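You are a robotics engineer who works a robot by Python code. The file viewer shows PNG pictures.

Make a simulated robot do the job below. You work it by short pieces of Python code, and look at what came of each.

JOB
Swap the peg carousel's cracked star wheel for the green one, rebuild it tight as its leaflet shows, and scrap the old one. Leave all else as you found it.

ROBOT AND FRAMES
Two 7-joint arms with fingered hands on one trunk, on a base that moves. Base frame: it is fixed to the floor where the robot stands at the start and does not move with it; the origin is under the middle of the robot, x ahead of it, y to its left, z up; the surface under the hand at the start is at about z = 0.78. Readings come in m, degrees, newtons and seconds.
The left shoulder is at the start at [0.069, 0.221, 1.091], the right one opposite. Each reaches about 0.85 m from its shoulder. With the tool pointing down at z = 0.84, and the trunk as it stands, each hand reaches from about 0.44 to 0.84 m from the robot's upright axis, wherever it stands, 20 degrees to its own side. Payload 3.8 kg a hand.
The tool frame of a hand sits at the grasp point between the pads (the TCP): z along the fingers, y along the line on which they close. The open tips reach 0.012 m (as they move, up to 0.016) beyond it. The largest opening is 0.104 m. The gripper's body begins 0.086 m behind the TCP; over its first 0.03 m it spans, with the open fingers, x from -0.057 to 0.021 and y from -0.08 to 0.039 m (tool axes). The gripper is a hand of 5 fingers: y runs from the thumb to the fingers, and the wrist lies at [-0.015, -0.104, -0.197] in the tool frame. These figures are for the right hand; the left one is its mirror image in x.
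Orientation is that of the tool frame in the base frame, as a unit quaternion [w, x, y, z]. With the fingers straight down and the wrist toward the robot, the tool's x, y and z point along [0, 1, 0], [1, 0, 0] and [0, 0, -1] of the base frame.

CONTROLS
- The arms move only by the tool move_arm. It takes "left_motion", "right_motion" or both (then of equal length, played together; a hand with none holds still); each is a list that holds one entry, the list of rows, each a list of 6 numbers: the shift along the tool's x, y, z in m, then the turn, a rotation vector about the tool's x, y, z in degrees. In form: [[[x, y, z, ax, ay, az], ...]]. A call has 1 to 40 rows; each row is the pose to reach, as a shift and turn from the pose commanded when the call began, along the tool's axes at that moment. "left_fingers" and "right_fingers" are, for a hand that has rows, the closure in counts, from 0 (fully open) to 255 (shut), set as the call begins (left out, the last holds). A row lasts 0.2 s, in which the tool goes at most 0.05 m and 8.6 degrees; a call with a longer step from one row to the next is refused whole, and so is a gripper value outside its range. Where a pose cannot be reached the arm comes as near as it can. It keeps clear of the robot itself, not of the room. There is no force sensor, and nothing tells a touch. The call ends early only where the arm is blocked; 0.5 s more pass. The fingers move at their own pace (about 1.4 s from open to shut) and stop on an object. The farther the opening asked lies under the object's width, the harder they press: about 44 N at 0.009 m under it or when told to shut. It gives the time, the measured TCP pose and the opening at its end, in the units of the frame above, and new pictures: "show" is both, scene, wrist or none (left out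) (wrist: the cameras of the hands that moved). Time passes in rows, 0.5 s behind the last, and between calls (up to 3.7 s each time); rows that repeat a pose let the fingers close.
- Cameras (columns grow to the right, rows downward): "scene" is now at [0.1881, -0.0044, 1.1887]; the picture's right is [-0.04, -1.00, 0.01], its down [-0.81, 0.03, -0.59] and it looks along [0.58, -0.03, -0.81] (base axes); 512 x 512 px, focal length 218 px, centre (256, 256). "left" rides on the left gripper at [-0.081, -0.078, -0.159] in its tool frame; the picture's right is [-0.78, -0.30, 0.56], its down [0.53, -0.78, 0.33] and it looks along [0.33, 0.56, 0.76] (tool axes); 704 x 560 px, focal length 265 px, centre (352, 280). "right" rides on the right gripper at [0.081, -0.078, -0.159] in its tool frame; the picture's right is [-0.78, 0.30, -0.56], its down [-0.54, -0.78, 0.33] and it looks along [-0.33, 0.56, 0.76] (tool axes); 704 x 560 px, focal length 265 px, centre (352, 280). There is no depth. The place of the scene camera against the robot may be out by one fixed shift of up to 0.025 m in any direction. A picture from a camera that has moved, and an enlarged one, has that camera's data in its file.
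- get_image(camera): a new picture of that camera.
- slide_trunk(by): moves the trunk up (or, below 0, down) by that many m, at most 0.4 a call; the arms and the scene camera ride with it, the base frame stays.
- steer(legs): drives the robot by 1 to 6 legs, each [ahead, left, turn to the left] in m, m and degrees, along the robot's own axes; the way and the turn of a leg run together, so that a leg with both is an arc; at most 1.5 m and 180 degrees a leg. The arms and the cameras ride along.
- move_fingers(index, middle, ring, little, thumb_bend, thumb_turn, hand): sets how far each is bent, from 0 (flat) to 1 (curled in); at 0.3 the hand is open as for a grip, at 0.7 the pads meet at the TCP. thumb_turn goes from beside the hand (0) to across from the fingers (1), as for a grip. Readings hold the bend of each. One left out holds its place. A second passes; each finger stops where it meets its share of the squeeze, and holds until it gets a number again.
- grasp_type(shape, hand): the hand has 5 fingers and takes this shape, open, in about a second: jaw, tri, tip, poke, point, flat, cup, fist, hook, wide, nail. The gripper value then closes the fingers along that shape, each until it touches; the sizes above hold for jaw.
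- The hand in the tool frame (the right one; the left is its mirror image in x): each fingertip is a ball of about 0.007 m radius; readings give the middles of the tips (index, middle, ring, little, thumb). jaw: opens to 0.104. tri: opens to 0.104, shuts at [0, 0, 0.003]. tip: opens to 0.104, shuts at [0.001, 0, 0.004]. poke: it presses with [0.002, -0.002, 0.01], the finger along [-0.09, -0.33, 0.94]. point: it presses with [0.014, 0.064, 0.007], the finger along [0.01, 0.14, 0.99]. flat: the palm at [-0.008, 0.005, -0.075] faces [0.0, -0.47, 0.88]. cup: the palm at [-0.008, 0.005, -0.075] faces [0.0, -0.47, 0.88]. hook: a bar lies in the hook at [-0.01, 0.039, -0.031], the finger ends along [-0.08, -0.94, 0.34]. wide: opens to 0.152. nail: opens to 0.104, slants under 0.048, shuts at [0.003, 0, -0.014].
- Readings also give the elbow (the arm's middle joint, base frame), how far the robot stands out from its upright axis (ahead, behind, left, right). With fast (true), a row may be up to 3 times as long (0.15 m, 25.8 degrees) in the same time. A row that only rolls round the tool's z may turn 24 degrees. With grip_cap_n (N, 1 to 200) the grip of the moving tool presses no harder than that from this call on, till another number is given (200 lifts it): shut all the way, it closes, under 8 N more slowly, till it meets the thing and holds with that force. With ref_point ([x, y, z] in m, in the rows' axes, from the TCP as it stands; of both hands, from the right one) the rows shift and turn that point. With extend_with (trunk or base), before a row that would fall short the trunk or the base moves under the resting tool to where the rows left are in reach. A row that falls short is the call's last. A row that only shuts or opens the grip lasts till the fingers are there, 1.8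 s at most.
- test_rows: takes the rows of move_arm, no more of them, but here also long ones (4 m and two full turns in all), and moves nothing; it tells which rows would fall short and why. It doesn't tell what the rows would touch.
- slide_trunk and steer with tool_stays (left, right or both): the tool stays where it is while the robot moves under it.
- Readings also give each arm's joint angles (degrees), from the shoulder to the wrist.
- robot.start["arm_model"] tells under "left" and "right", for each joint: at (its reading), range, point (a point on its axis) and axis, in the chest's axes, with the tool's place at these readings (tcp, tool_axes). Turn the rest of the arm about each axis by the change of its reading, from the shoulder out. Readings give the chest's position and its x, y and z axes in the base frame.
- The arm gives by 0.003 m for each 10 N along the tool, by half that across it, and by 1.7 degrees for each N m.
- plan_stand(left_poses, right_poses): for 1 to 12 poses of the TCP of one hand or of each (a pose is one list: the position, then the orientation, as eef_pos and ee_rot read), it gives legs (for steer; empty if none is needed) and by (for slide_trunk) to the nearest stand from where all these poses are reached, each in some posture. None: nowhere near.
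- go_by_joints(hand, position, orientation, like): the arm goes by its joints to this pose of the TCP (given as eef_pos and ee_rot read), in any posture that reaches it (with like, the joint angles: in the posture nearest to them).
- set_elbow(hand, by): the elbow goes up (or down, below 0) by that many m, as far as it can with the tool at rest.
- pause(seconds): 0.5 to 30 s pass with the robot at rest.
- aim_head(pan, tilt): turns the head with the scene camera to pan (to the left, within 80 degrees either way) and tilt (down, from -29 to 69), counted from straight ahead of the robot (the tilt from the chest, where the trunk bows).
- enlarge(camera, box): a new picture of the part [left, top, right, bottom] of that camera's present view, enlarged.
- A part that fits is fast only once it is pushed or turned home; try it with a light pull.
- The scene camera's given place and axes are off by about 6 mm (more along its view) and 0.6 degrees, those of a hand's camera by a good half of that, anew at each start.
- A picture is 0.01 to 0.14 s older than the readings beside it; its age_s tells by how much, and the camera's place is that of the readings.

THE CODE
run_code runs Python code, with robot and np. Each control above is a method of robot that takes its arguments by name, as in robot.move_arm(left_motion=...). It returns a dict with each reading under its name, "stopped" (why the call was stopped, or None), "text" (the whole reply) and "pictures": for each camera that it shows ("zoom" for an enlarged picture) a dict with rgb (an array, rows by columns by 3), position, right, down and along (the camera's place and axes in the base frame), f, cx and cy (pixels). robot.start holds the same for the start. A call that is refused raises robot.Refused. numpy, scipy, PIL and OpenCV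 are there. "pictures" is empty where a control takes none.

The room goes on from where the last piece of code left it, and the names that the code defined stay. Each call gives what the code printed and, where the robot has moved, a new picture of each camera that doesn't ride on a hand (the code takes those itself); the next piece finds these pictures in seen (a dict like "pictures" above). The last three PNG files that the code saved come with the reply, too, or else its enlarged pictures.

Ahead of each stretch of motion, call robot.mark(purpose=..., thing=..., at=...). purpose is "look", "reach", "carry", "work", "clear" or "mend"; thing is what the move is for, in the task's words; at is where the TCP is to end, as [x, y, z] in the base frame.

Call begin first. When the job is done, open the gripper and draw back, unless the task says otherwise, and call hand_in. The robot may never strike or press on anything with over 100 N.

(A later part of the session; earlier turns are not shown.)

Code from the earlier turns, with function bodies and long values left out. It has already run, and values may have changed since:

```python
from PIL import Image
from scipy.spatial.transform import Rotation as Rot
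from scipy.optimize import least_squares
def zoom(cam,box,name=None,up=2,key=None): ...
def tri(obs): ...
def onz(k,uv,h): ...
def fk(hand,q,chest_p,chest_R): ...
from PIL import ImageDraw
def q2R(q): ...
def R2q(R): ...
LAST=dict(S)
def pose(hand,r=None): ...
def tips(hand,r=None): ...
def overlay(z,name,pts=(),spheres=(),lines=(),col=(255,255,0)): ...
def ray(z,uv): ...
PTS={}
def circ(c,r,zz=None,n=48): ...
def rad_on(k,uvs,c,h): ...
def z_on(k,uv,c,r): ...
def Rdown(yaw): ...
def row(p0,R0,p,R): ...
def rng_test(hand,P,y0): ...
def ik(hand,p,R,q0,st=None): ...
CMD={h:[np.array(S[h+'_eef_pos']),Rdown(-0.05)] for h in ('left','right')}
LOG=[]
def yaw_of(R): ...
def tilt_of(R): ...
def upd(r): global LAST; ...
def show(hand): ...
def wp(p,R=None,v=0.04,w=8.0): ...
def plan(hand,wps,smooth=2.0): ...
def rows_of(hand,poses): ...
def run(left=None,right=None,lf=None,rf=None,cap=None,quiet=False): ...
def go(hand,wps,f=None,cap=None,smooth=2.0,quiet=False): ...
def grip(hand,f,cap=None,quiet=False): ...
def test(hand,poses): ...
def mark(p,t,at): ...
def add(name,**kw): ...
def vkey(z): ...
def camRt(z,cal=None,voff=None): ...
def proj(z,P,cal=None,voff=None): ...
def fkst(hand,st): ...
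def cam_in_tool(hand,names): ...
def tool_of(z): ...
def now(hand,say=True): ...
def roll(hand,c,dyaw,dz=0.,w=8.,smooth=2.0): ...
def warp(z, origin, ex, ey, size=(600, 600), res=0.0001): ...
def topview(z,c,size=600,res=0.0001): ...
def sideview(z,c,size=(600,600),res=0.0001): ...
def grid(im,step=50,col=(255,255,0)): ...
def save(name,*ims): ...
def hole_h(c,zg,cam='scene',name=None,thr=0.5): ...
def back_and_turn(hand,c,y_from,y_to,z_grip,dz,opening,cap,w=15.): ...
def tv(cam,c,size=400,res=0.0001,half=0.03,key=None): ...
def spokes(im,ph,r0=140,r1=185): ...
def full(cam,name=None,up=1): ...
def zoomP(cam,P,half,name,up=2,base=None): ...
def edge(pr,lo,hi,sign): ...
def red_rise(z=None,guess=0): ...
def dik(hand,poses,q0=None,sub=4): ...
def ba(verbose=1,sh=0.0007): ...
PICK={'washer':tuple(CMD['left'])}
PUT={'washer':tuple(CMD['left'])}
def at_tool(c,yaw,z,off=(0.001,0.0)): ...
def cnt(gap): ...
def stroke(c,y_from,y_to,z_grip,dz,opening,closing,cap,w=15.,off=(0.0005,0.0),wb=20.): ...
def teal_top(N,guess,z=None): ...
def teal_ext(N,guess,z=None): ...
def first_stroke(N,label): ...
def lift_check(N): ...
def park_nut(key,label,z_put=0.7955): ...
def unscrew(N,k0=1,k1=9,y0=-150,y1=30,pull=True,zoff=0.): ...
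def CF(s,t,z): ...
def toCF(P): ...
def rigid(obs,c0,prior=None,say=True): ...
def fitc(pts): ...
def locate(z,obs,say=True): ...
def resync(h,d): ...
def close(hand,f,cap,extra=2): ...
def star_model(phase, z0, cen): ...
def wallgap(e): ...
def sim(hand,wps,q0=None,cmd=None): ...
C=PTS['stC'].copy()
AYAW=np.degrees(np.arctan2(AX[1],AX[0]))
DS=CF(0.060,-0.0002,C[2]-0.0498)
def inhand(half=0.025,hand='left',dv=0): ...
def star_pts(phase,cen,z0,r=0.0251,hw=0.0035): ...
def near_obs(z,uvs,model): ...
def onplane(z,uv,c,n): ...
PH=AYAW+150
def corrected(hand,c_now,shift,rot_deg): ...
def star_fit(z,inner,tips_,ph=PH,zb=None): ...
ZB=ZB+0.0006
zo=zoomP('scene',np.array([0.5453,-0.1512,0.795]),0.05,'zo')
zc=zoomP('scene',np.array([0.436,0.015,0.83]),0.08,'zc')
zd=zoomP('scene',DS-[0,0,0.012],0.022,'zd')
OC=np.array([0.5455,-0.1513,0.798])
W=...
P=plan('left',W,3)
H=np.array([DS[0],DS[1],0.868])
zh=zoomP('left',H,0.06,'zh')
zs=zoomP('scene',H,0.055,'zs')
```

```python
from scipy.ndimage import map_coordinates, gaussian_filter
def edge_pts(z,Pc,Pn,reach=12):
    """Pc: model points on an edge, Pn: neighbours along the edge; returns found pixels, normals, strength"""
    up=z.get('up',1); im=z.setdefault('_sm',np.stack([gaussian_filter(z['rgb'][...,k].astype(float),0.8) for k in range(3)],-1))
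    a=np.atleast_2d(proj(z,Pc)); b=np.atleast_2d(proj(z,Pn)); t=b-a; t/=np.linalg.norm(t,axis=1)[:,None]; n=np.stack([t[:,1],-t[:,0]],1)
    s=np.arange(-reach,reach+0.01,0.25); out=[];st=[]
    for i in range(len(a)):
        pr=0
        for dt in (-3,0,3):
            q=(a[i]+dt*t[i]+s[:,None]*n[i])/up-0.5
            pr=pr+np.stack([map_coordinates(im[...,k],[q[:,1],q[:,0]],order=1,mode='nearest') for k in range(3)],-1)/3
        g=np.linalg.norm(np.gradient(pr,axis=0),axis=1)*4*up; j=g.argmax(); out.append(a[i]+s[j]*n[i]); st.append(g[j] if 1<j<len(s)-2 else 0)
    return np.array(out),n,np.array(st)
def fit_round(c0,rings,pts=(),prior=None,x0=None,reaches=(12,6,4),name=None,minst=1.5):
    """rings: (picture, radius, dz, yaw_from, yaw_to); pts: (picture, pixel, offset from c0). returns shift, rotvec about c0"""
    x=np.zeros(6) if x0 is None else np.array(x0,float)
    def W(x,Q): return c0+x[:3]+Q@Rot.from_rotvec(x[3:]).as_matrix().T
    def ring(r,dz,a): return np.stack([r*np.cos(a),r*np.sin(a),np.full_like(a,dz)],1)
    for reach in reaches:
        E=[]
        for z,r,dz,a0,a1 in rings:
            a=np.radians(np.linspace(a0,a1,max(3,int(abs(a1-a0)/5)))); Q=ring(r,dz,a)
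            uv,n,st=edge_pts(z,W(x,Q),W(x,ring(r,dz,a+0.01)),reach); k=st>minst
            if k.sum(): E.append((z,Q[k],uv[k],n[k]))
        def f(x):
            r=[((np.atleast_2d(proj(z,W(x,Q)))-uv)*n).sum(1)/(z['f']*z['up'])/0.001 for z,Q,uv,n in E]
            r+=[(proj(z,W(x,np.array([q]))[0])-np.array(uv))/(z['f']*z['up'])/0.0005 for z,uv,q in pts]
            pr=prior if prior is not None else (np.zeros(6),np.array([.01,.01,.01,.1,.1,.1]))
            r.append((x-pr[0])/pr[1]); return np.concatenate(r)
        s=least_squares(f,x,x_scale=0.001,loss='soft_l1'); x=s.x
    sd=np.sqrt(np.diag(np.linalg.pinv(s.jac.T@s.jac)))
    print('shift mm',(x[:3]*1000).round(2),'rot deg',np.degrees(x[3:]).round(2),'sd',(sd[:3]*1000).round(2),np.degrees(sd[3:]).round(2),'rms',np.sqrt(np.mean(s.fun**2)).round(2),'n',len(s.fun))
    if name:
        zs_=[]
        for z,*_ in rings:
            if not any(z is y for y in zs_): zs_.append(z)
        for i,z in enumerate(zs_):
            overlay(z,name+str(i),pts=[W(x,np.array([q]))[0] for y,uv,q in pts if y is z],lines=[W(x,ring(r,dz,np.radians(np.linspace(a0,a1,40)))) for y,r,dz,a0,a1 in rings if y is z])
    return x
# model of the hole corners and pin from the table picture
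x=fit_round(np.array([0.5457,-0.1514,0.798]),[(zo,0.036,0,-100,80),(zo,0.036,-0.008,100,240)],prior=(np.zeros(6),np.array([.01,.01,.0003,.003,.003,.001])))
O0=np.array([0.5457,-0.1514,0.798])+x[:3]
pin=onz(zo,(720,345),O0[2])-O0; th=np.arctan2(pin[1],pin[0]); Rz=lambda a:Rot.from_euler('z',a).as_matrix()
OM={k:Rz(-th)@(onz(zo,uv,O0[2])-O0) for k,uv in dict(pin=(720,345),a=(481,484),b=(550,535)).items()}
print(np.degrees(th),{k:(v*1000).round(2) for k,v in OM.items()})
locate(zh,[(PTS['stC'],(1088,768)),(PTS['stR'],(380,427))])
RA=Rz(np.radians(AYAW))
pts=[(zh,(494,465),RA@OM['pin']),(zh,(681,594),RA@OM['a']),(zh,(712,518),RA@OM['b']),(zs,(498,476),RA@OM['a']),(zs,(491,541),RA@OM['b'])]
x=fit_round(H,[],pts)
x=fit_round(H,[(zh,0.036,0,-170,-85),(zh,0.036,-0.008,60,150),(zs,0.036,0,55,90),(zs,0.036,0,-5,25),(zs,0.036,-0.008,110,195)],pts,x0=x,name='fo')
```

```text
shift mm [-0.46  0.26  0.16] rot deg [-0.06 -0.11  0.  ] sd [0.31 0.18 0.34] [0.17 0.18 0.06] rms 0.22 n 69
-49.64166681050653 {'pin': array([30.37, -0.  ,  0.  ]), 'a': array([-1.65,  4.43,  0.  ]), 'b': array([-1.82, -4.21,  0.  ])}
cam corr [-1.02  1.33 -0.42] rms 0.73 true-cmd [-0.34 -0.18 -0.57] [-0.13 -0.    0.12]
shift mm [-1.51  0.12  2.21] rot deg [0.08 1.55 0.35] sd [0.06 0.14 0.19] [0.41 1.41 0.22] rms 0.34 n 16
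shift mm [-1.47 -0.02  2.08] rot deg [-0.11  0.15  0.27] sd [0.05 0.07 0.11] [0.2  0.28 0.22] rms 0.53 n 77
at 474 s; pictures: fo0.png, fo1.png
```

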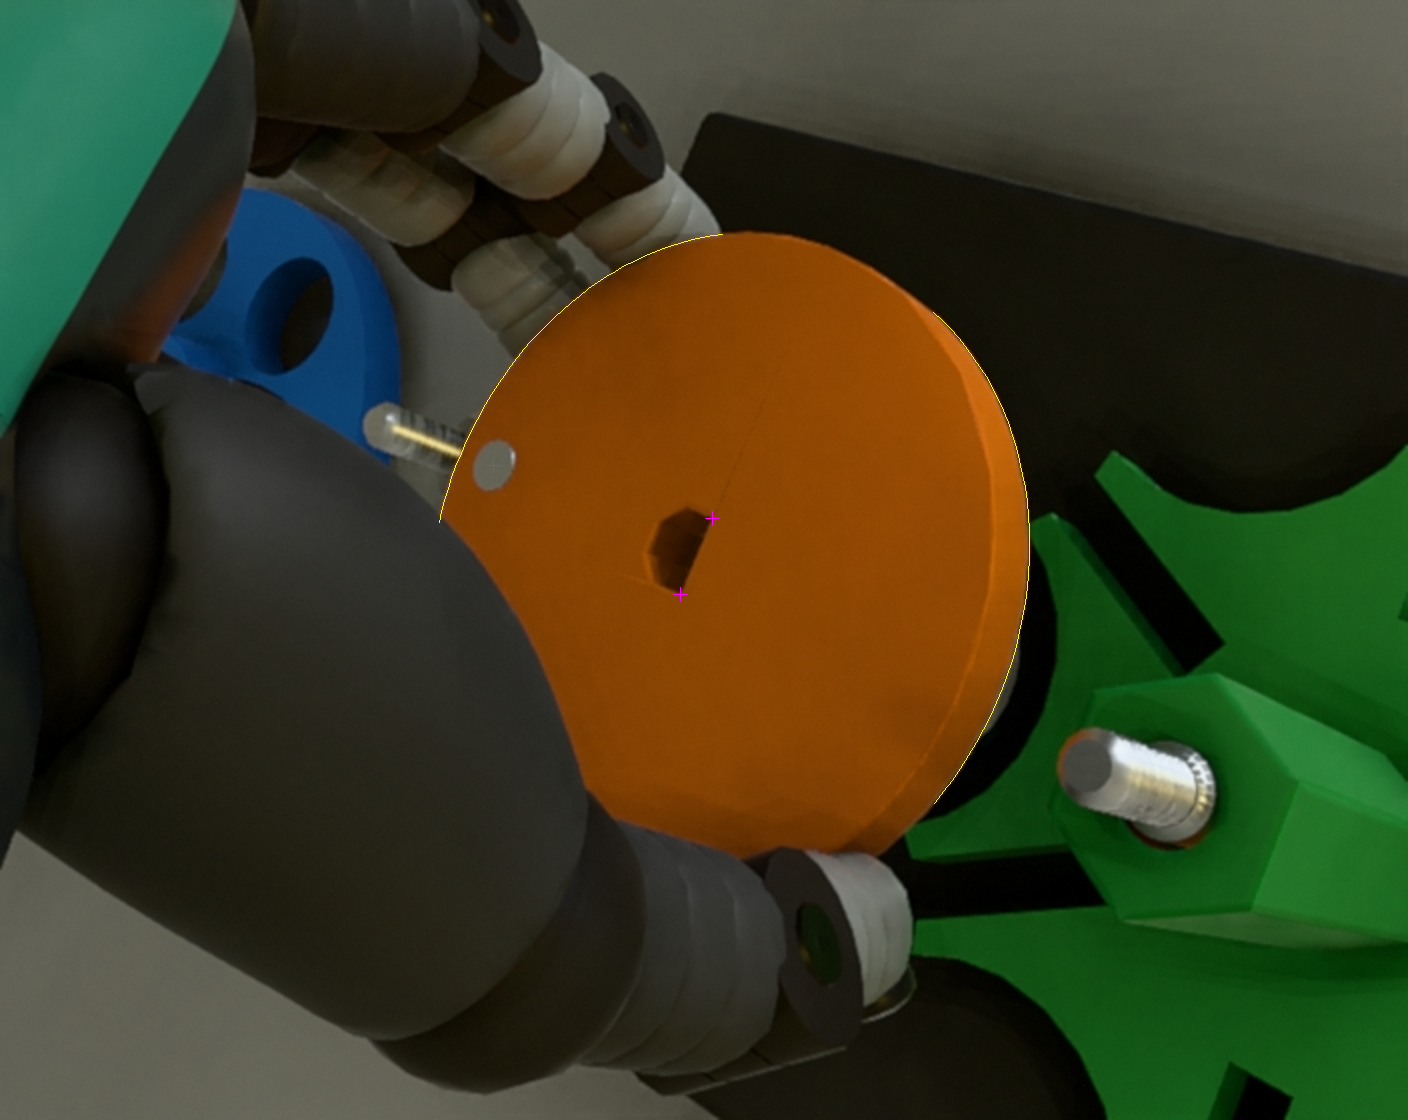

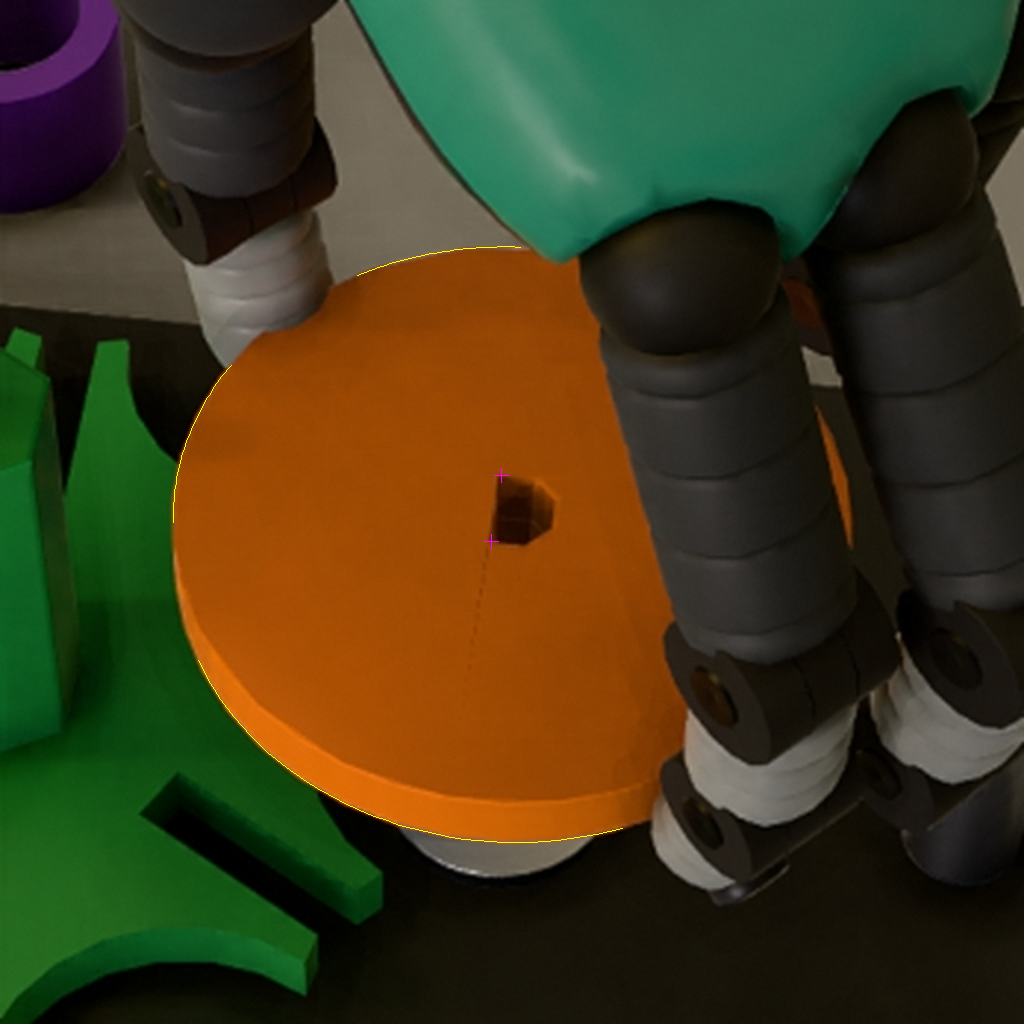

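```python
c_now=H+x[:3]
p1,R1=corrected('left',c_now,[0.00147,0.0,0],[0.1,-0.1,0])
go('left',[wp(p1-[0,0,0.005],R1,v=0.003),wp(p1-[0,0,0.014],R1,v=0.003)])
H2=np.array([DS[0],DS[1],c_now[2]-0.014])
zh=zoomP('left',H2,0.06,'zh'); zs=zoomP('scene',H2,0.055,'zs')
overlay(zs,'zs',lines=[circ(H2,0.036)],pts=[H2+RA@OM['a'],H2+RA@OM['b']])
overlay(zh,'zh',lines=[circ(H2,0.036)],pts=[H2+RA@OM[k] for k in OM]+[PTS['stC'],PTS['stR']])
```

```text
left t 475.5 p [ 0.432  -0.0164  0.8508] yaw -139.8 err mm [-0.2  0.2 -2.2] deg [-0.2   0.15  0.2 ] gap 0.0648
at 476 s; pictures: scene, zs.png, zh.png
```

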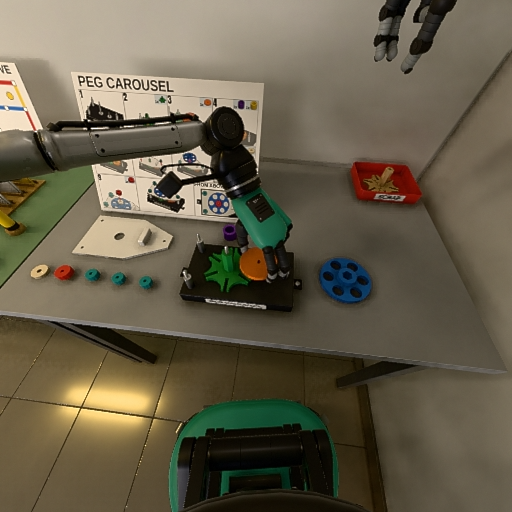

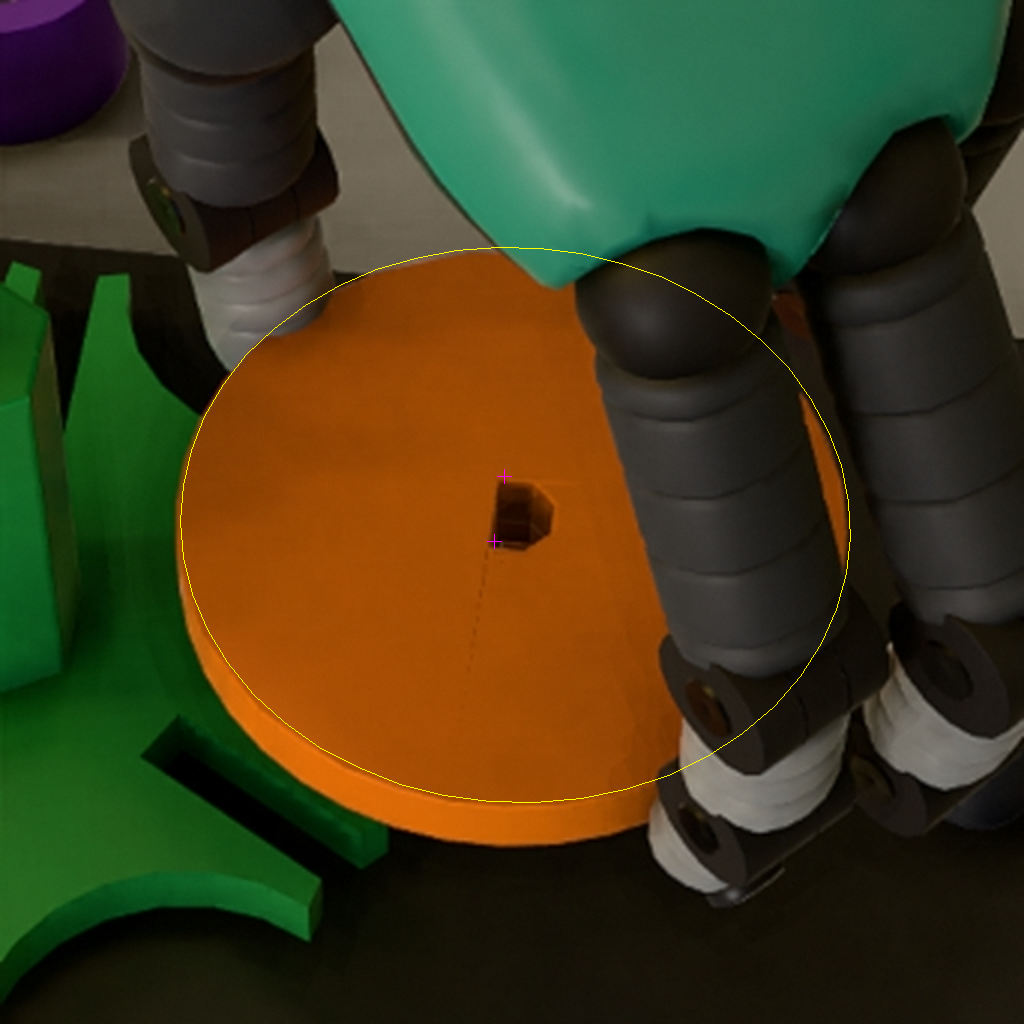

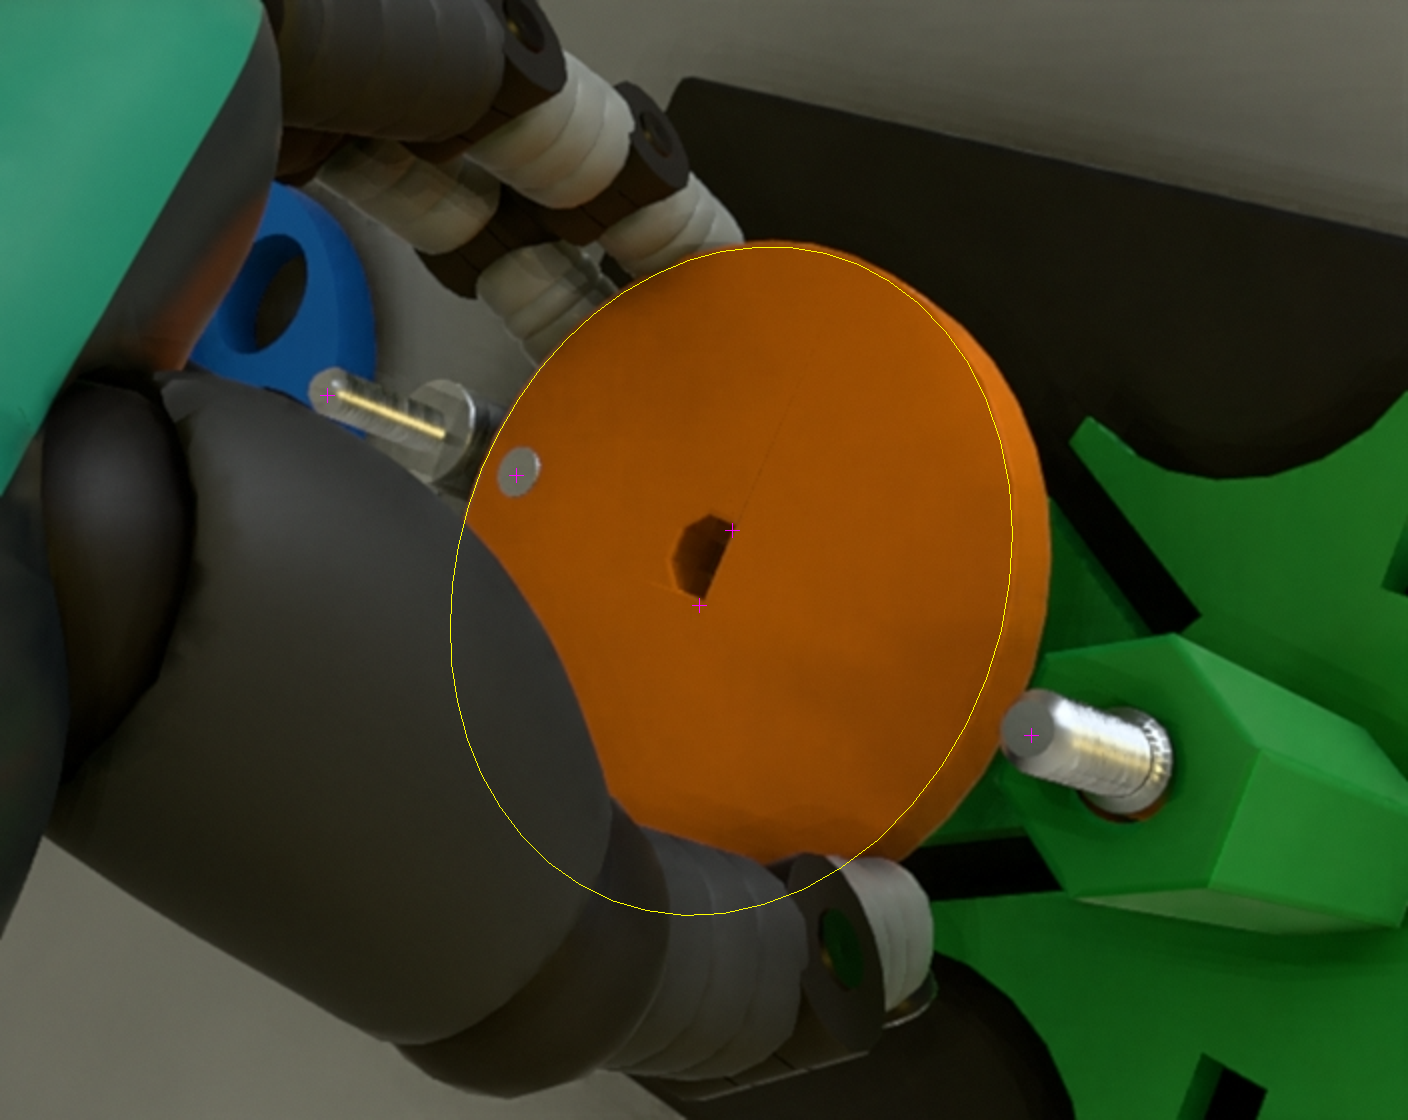

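```python
p1,R1=CMD['left']
go('left',[wp([p1[0]+0.0002,p1[1]-0.0001,0.841],R1,v=0.005),wp([p1[0]+0.0002,p1[1]-0.0001,0.8295],R1,v=0.003)])
H2=np.array([DS[0],DS[1],0.8325])
zh=zoomP('left',H2,0.06,'zh'); zs=zoomP('scene',H2,0.055,'zs')
overlay(zs,'zs',lines=[circ(H2,0.036)],pts=[H2+RA@OM['a'],H2+RA@OM['b']])
overlay(zh,'zh',lines=[circ(H2,0.036)],pts=[H2+RA@OM[k] for k in OM]+[PTS['stC'],PTS['stR']])
```

```text
left t 477.4 p [ 0.4335 -0.0167  0.8341] yaw -139.8 err mm [1.1 0.  4.6] deg [-0.15 -0.    0.2 ] gap 0.0647
at 477 s; pictures: scene, zs.png, zh.png
```

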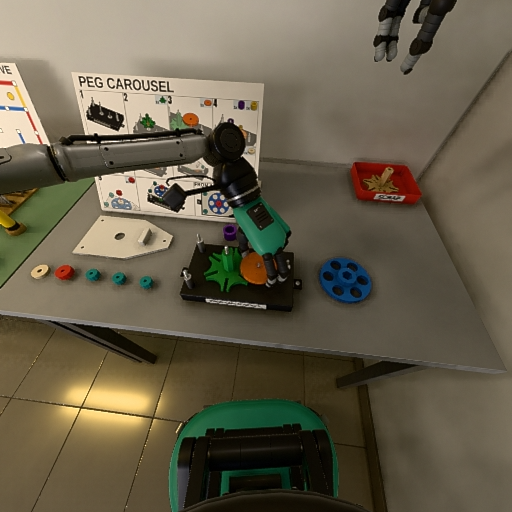

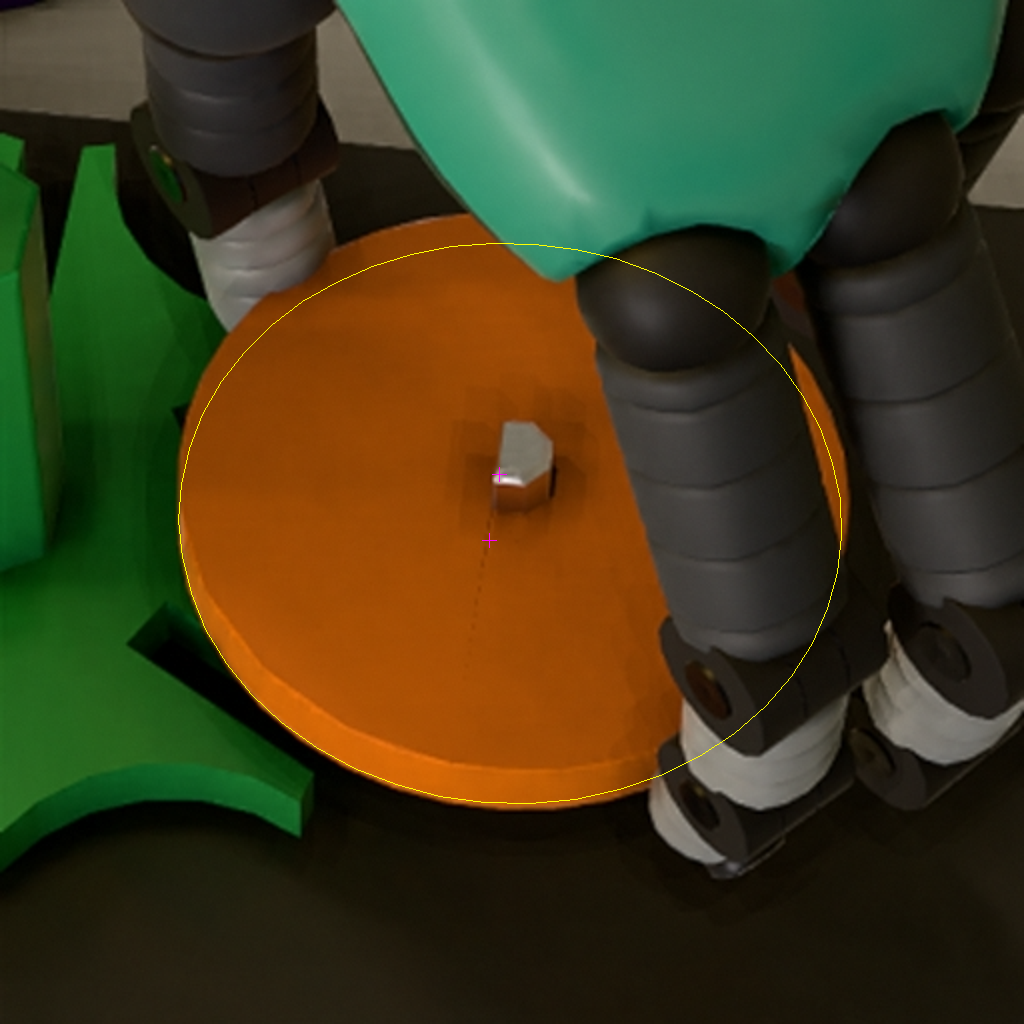

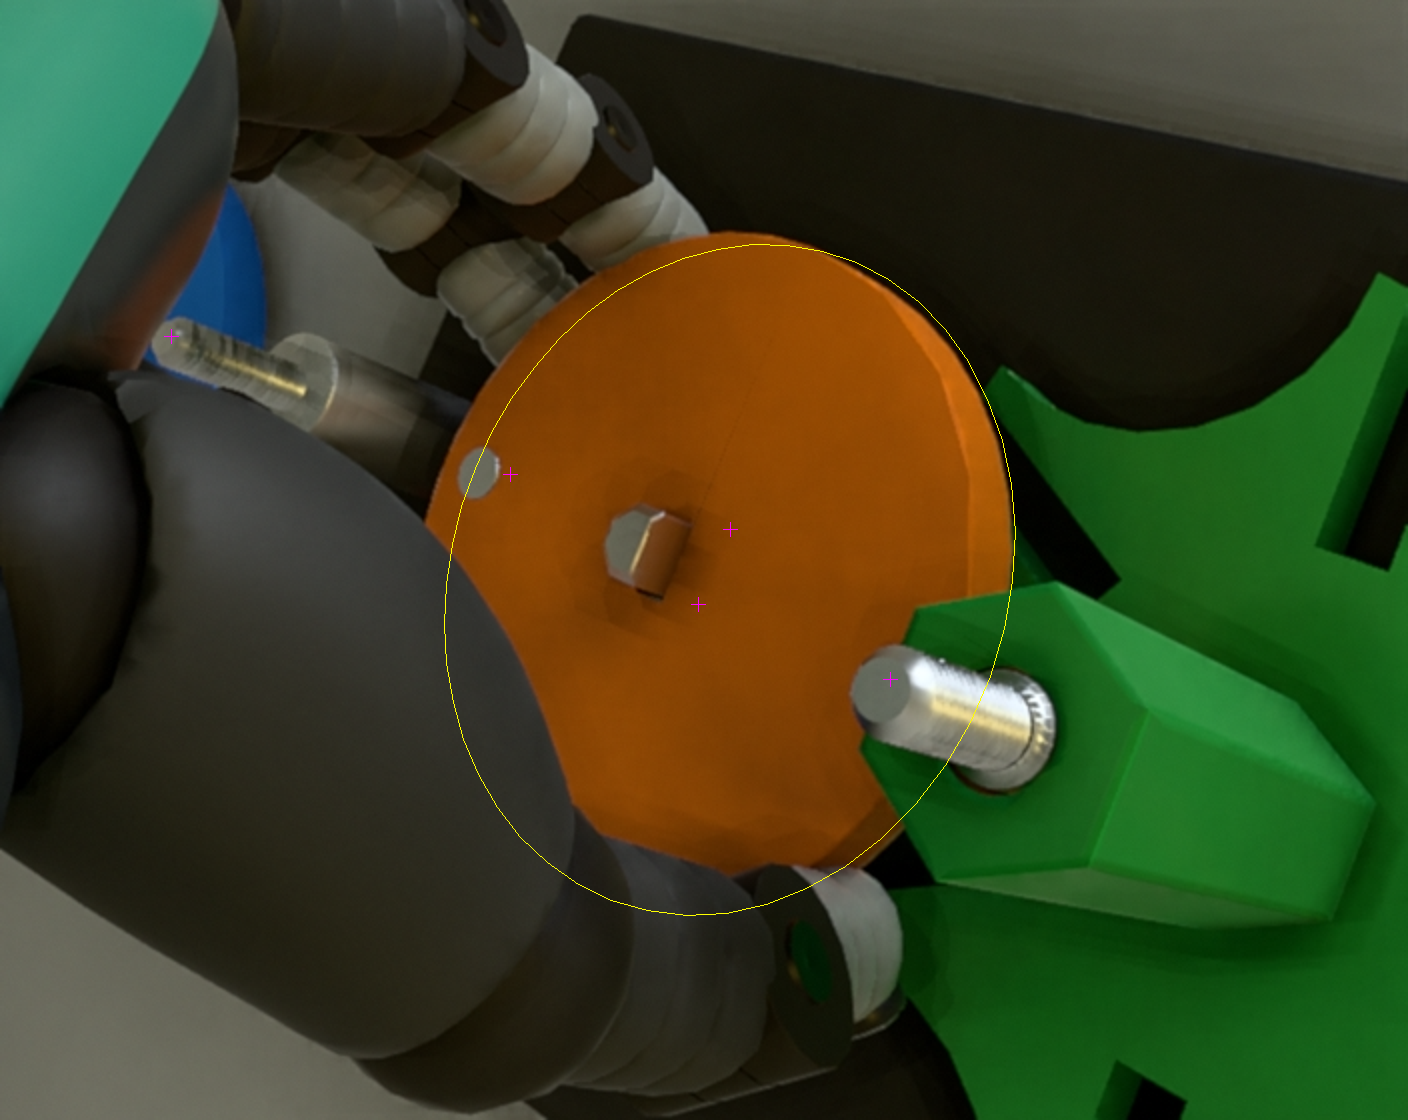

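```python
locate(zh,[(PTS['stC'],(879,692)),(PTS['stR'],(170,343))])
pts=[(zh,(479,473),RA@OM['pin']),(zh,(659,599),RA@OM['a']),(zh,(692,523),RA@OM['b'])]
x=fit_round(H2,[(zh,0.036,0,-170,-85),(zh,0.036,-0.008,105,150),(zs,0.036,0,55,90),(zs,0.036,0,5,25),(zs,0.036,-0.008,110,195)],pts,x0=[0,0,0.0055,0,0,0])
print(H2+x[:3])
zst=zoomP('scene',np.array([PTS['stC'][0],PTS['stC'][1],0.821]),0.065,'zst')
zth=zoomP('left',np.array([DS[0]+0.031,DS[1]+0.026,0.825]),0.03,'zth')
```

```text
cam corr [-0.81  0.91  0.66] rms 0.7 true-cmd [-0.33  0.55  4.68] [-0.07 -0.02  0.08]
shift mm [ 0.01 -0.1   6.24] rot deg [2.   0.41 0.41] sd [0.06 0.09 0.14] [0.24 0.32 0.27] rms 0.53 n 65
[ 0.4308 -0.0167  0.8387]
at 477 s; pictures: zst.png, zth.png
```

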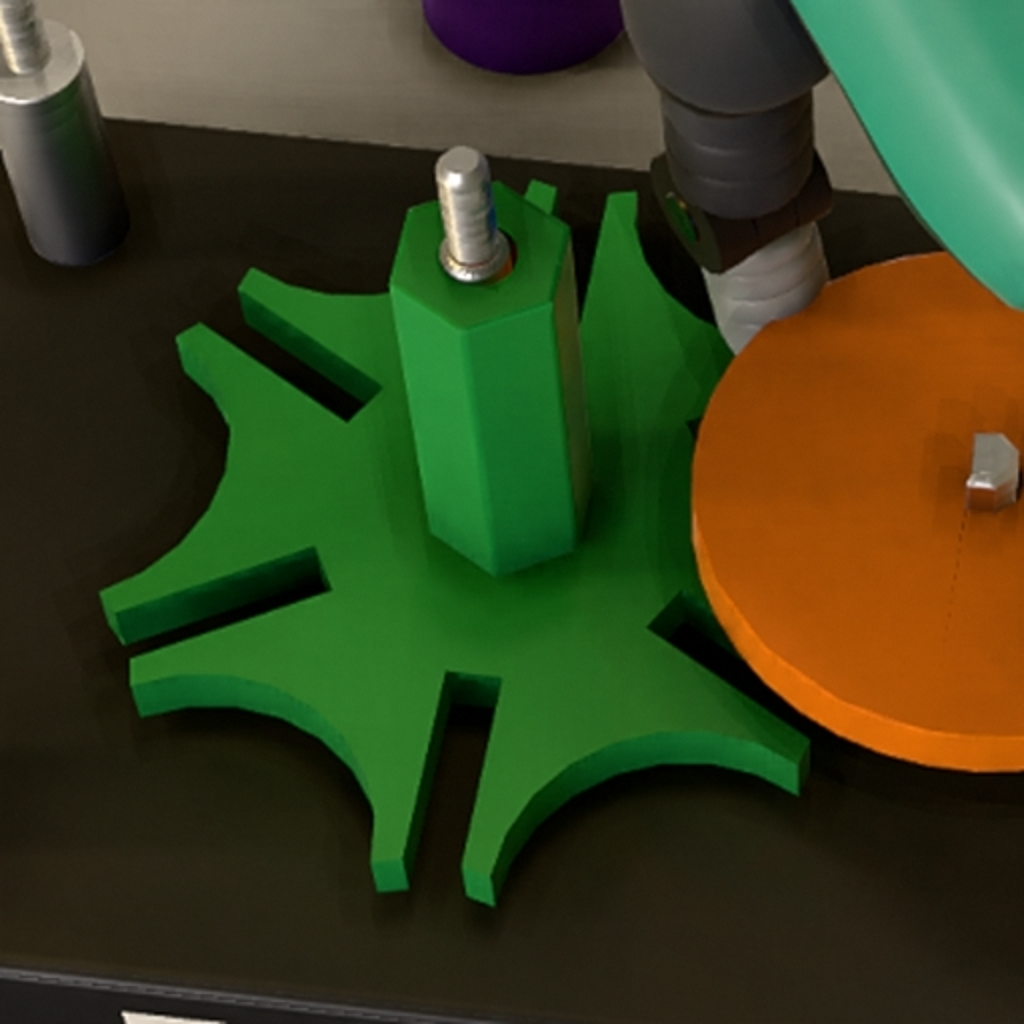

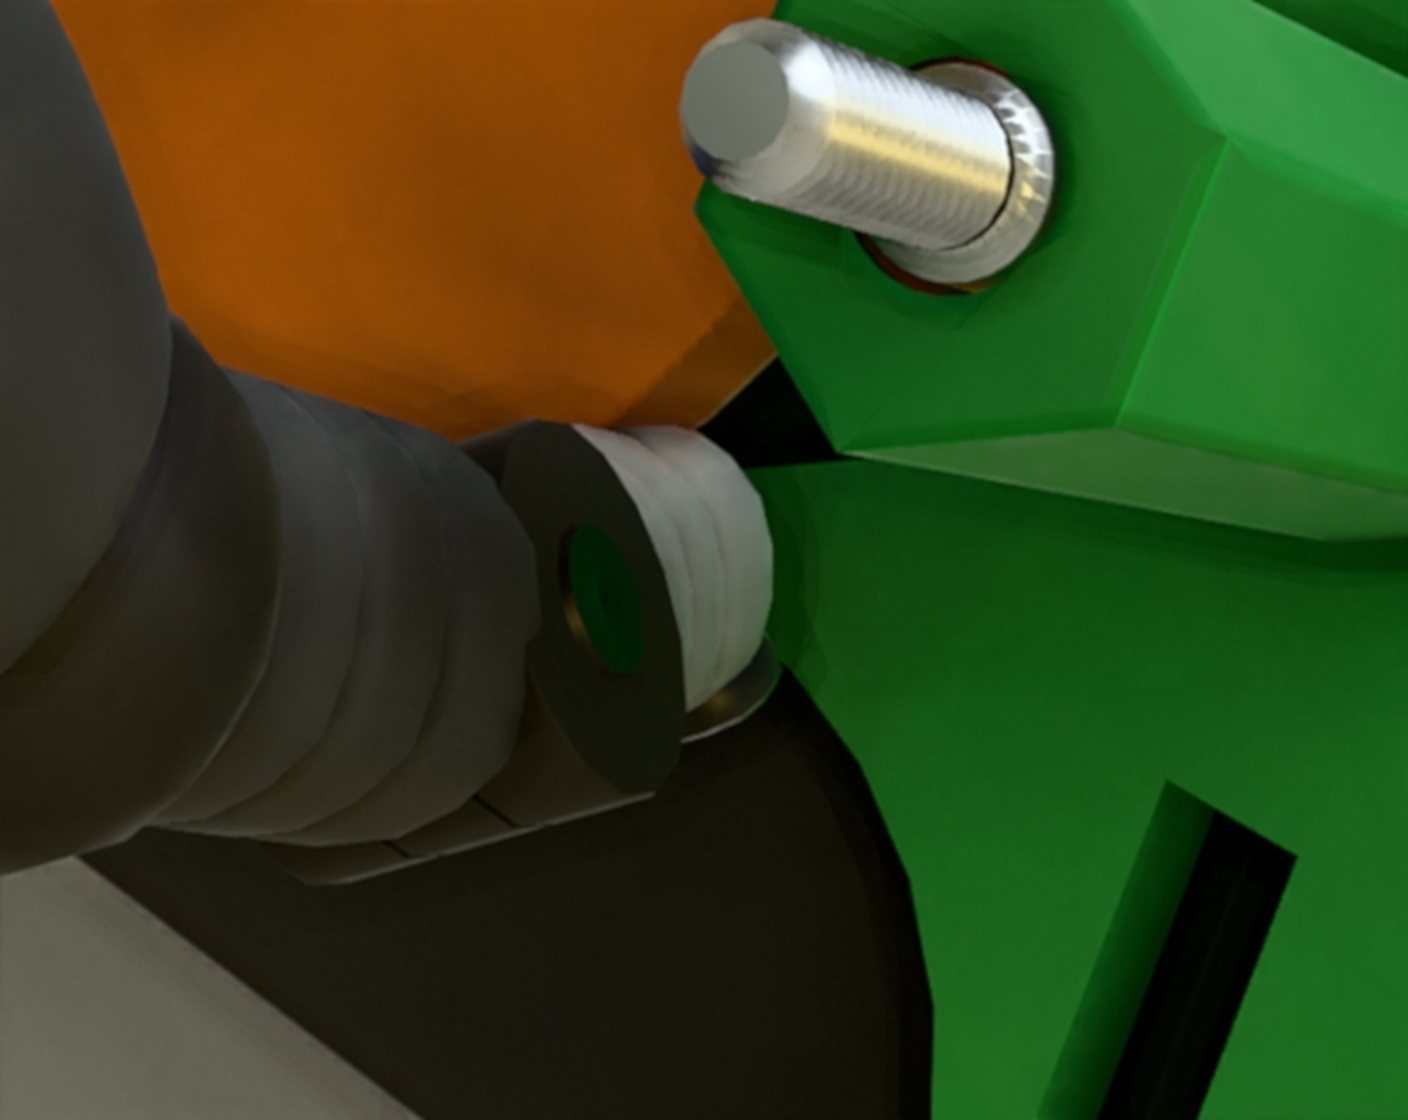

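```python
print('now'); xs=star_fit(zst,[(383,387),(347,421),(315,547),(331,590),(447,672),(501,679),(647,628),(681,591)],[(255,268),(197,323),(116,621),(130,660),(403,861),(464,872),(798,762),(608,196),(558,186)])
print('before'); xb=star_fit(zc,[(241,425),(214,452),(188,552),(201,586),(293,652),(336,658),(453,613),(481,586),(501,482),(485,451)],[(139,330),(95,375),(31,605),(42,646),(259,803),(306,808),(582,708),(617,675),(646,434),(630,398),(421,269),(381,263)])
print(PH,C,DS,np.degrees(np.arctan2(*(DS-C)[1::-1])))
Cz=np.array([C[0],C[1],0.8213])
tv=topview(zd,[DS[0],DS[1]+0.005,0.8213],700,0.0001)
tv2=topview(zc,[DS[0],DS[1]+0.005,0.8213],700,0.0001)
im=Image.fromarray(tv2); d=ImageDraw.Draw(im)
for r in (0.022,0.024,0.026): d.ellipse([350+50-r*1e4,350-r*1e4,350+50+r*1e4,350+r*1e4],outline=(255,255,0))
save('tv',np.array(im))
```

```text
now
shift mm [-0.1   0.05  0.59] rot deg [ 0.13 -0.3  -1.2 ] sd [0.27 0.11 0.47] [0.16 0.16 0.17] rms 1.64
before
shift mm [ 0.11 -0.37  0.99] rot deg [ 0.03 -0.18 -0.61] sd [0.26 0.1  0.44] [0.16 0.15 0.15] rms 1.19
50.89123829063598 [0.4405 0.0426 0.8935] [ 0.4308 -0.0166  0.8437] -99.29974693372368
at 477 s; pictures: tv.png
```

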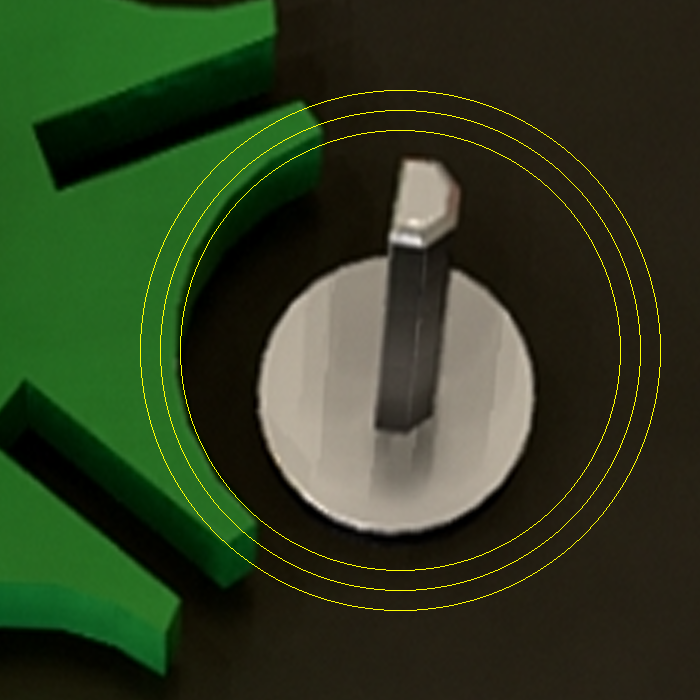

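```python
zh2=zoomP('left',np.array([C[0],C[1],0.821]),0.07,'zh2')
print(proj(zst,PTS['stC']),proj(zc,PTS['stC']),proj(zd,DS))
print(vkey(zh),vkey(zh2))
overlay(zh2,'zh2',pts=[PTS['stC'],PTS['stR'],PTS['stFL'],PTS['stBL']])
```

```text
[462.0443 159.0928] [302.6449 242.7314] [515.3614 410.5341]
('left', np.float64(0.4402), np.float64(0.0955), np.float64(0.9924)) ('left', np.float64(0.4402), np.float64(0.0955), np.float64(0.9924))
at 477 s; pictures: zh2.png
```

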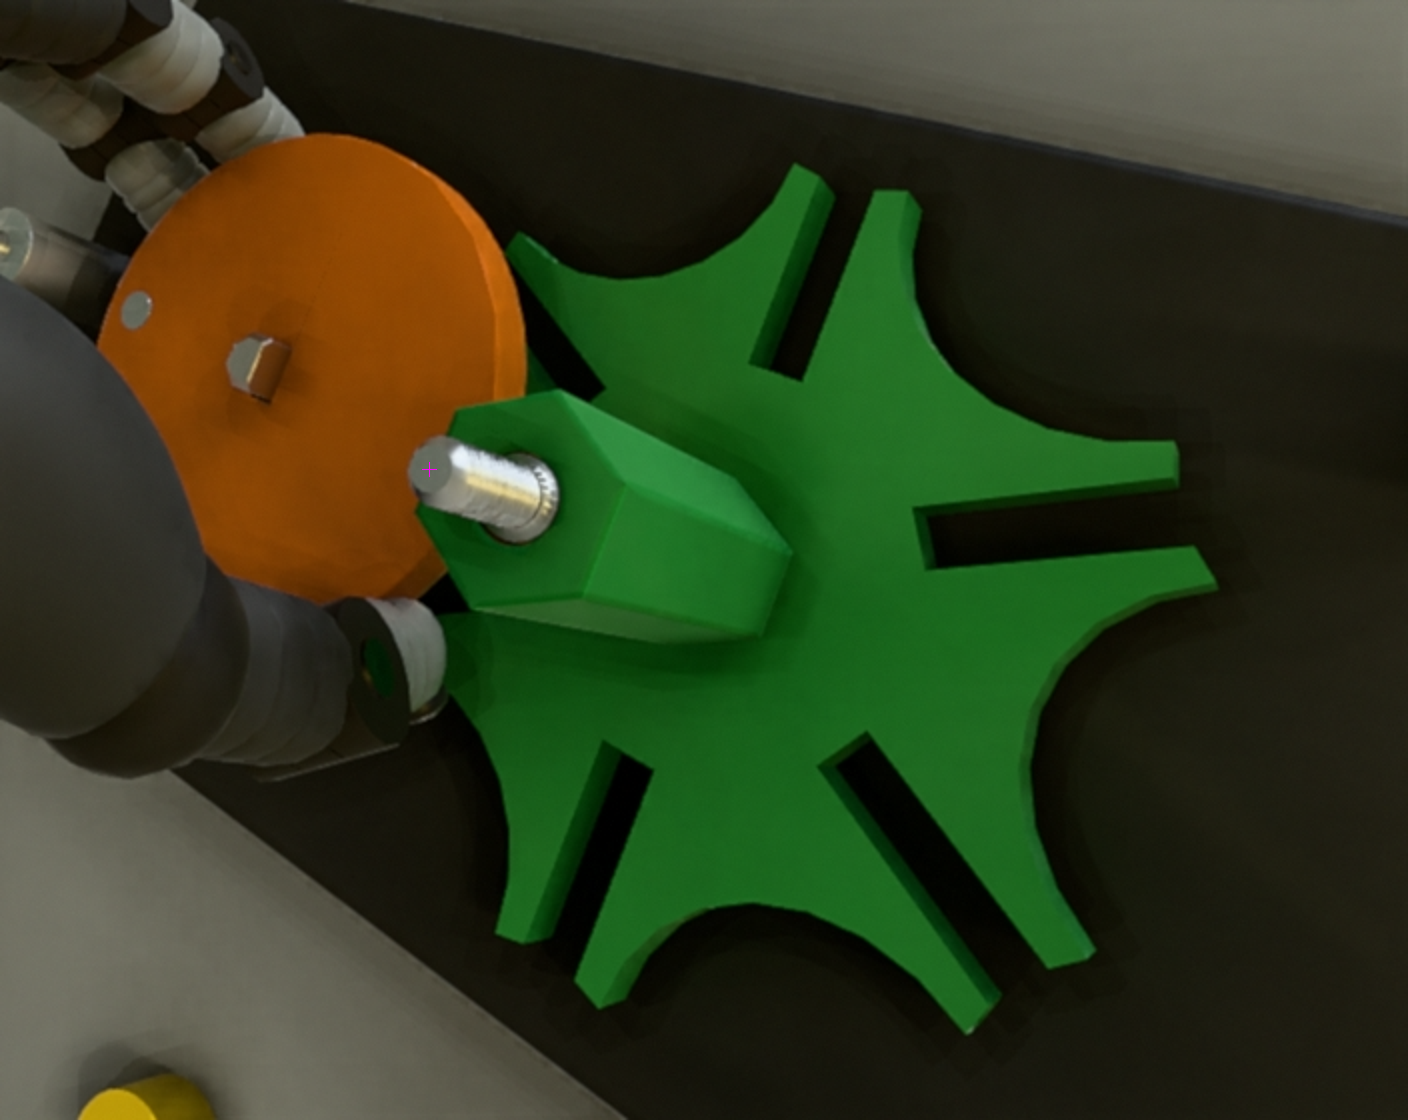

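```python
inner=[(749,362),(803,381),(913,507),(926,570),(868,731),(818,767),(653,770),(604,740),(605,388)]
tips_=[(819,177),(875,191),(1176,477),(1196,546),(1048,968),(968,1034),(575,980),(524,943),(507,253)]
c=np.array([C[0],C[1],ZB])
o=near_obs(zh2,inner,star_pts(PH,c,c[2]+0.006).values())+near_obs(zh2,tips_,star_pts(PH,c,c[2]+0.006,0.0511).values())
hexm=[np.array([C[0]+0.011*np.cos(np.radians(PH+60*k)),C[1]+0.011*np.sin(np.radians(PH+60*k)),0.875]) for k in range(6)]
o+=near_obs(zh2,[(559,390),(628,487),(584,597),(474,609),(416,512),(456,410)],hexm)
xs=rigid(o,c,prior=(np.zeros(6),np.array([.002,.002,.002,.03,.03,1])))
o2=near_obs(zst,[(383,387),(347,421),(315,547),(331,590),(447,672),(501,679),(647,628),(681,591)],star_pts(PH,c,c[2]+0.006).values())+near_obs(zst,[(255,268),(197,323),(116,621),(130,660),(403,861),(464,872),(798,762),(608,196),(558,186)],star_pts(PH,c,c[2]+0.006,0.0511).values())+near_obs(zst,[(410,208),(497,182),(570,226),(555,300),(467,328),(390,285)],hexm)
xs2=rigid(o2,c,prior=(np.zeros(6),np.array([.002,.002,.002,.03,.03,1])))
xs3=rigid(o+o2,c,prior=(np.zeros(6),np.array([.002,.002,.002,.03,.03,1])))
print('DS in hand view',toCF(onz(zh2,(243,365),DS[2])).round(4),'stC',toCF(onz(zh2,(431,468),C[2])).round(4))
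im=Image.fromarray(topview(zh2,[C[0],C[1],0.8218],1200,0.0001)); d=ImageDraw.Draw(im)
for k in range(6):
    a=np.radians(AYAW+60*k); q=np.array([600-600*np.sin(a),600-600*np.cos(a)])
    for r in (225,): d.ellipse([q[0]-r,q[1]-r,q[0]+r,q[1]+r],outline=(255,255,0))
im.save('tv.png')
```

```text
shift mm [0.23 0.7  1.78] rot deg [ 0.44 -0.17 -0.85] sd [0.04 0.05 0.15] [0.08 0.06 0.05] rms 3.55
shift mm [-0.62  0.02  1.56] rot deg [ 0.76 -0.33 -0.99] sd [0.57 0.16 0.85] [0.19 0.22 0.17] rms 1.45
shift mm [0.22 0.5  0.86] rot deg [ 0.69 -0.21 -0.84] sd [0.04 0.04 0.11] [0.07 0.06 0.05] rms 2.93
DS in hand view [0.0615 0.0006 0.8437] stC [-0.0001 -0.0002  0.8935]
at 477 s; pictures: tv.png
```

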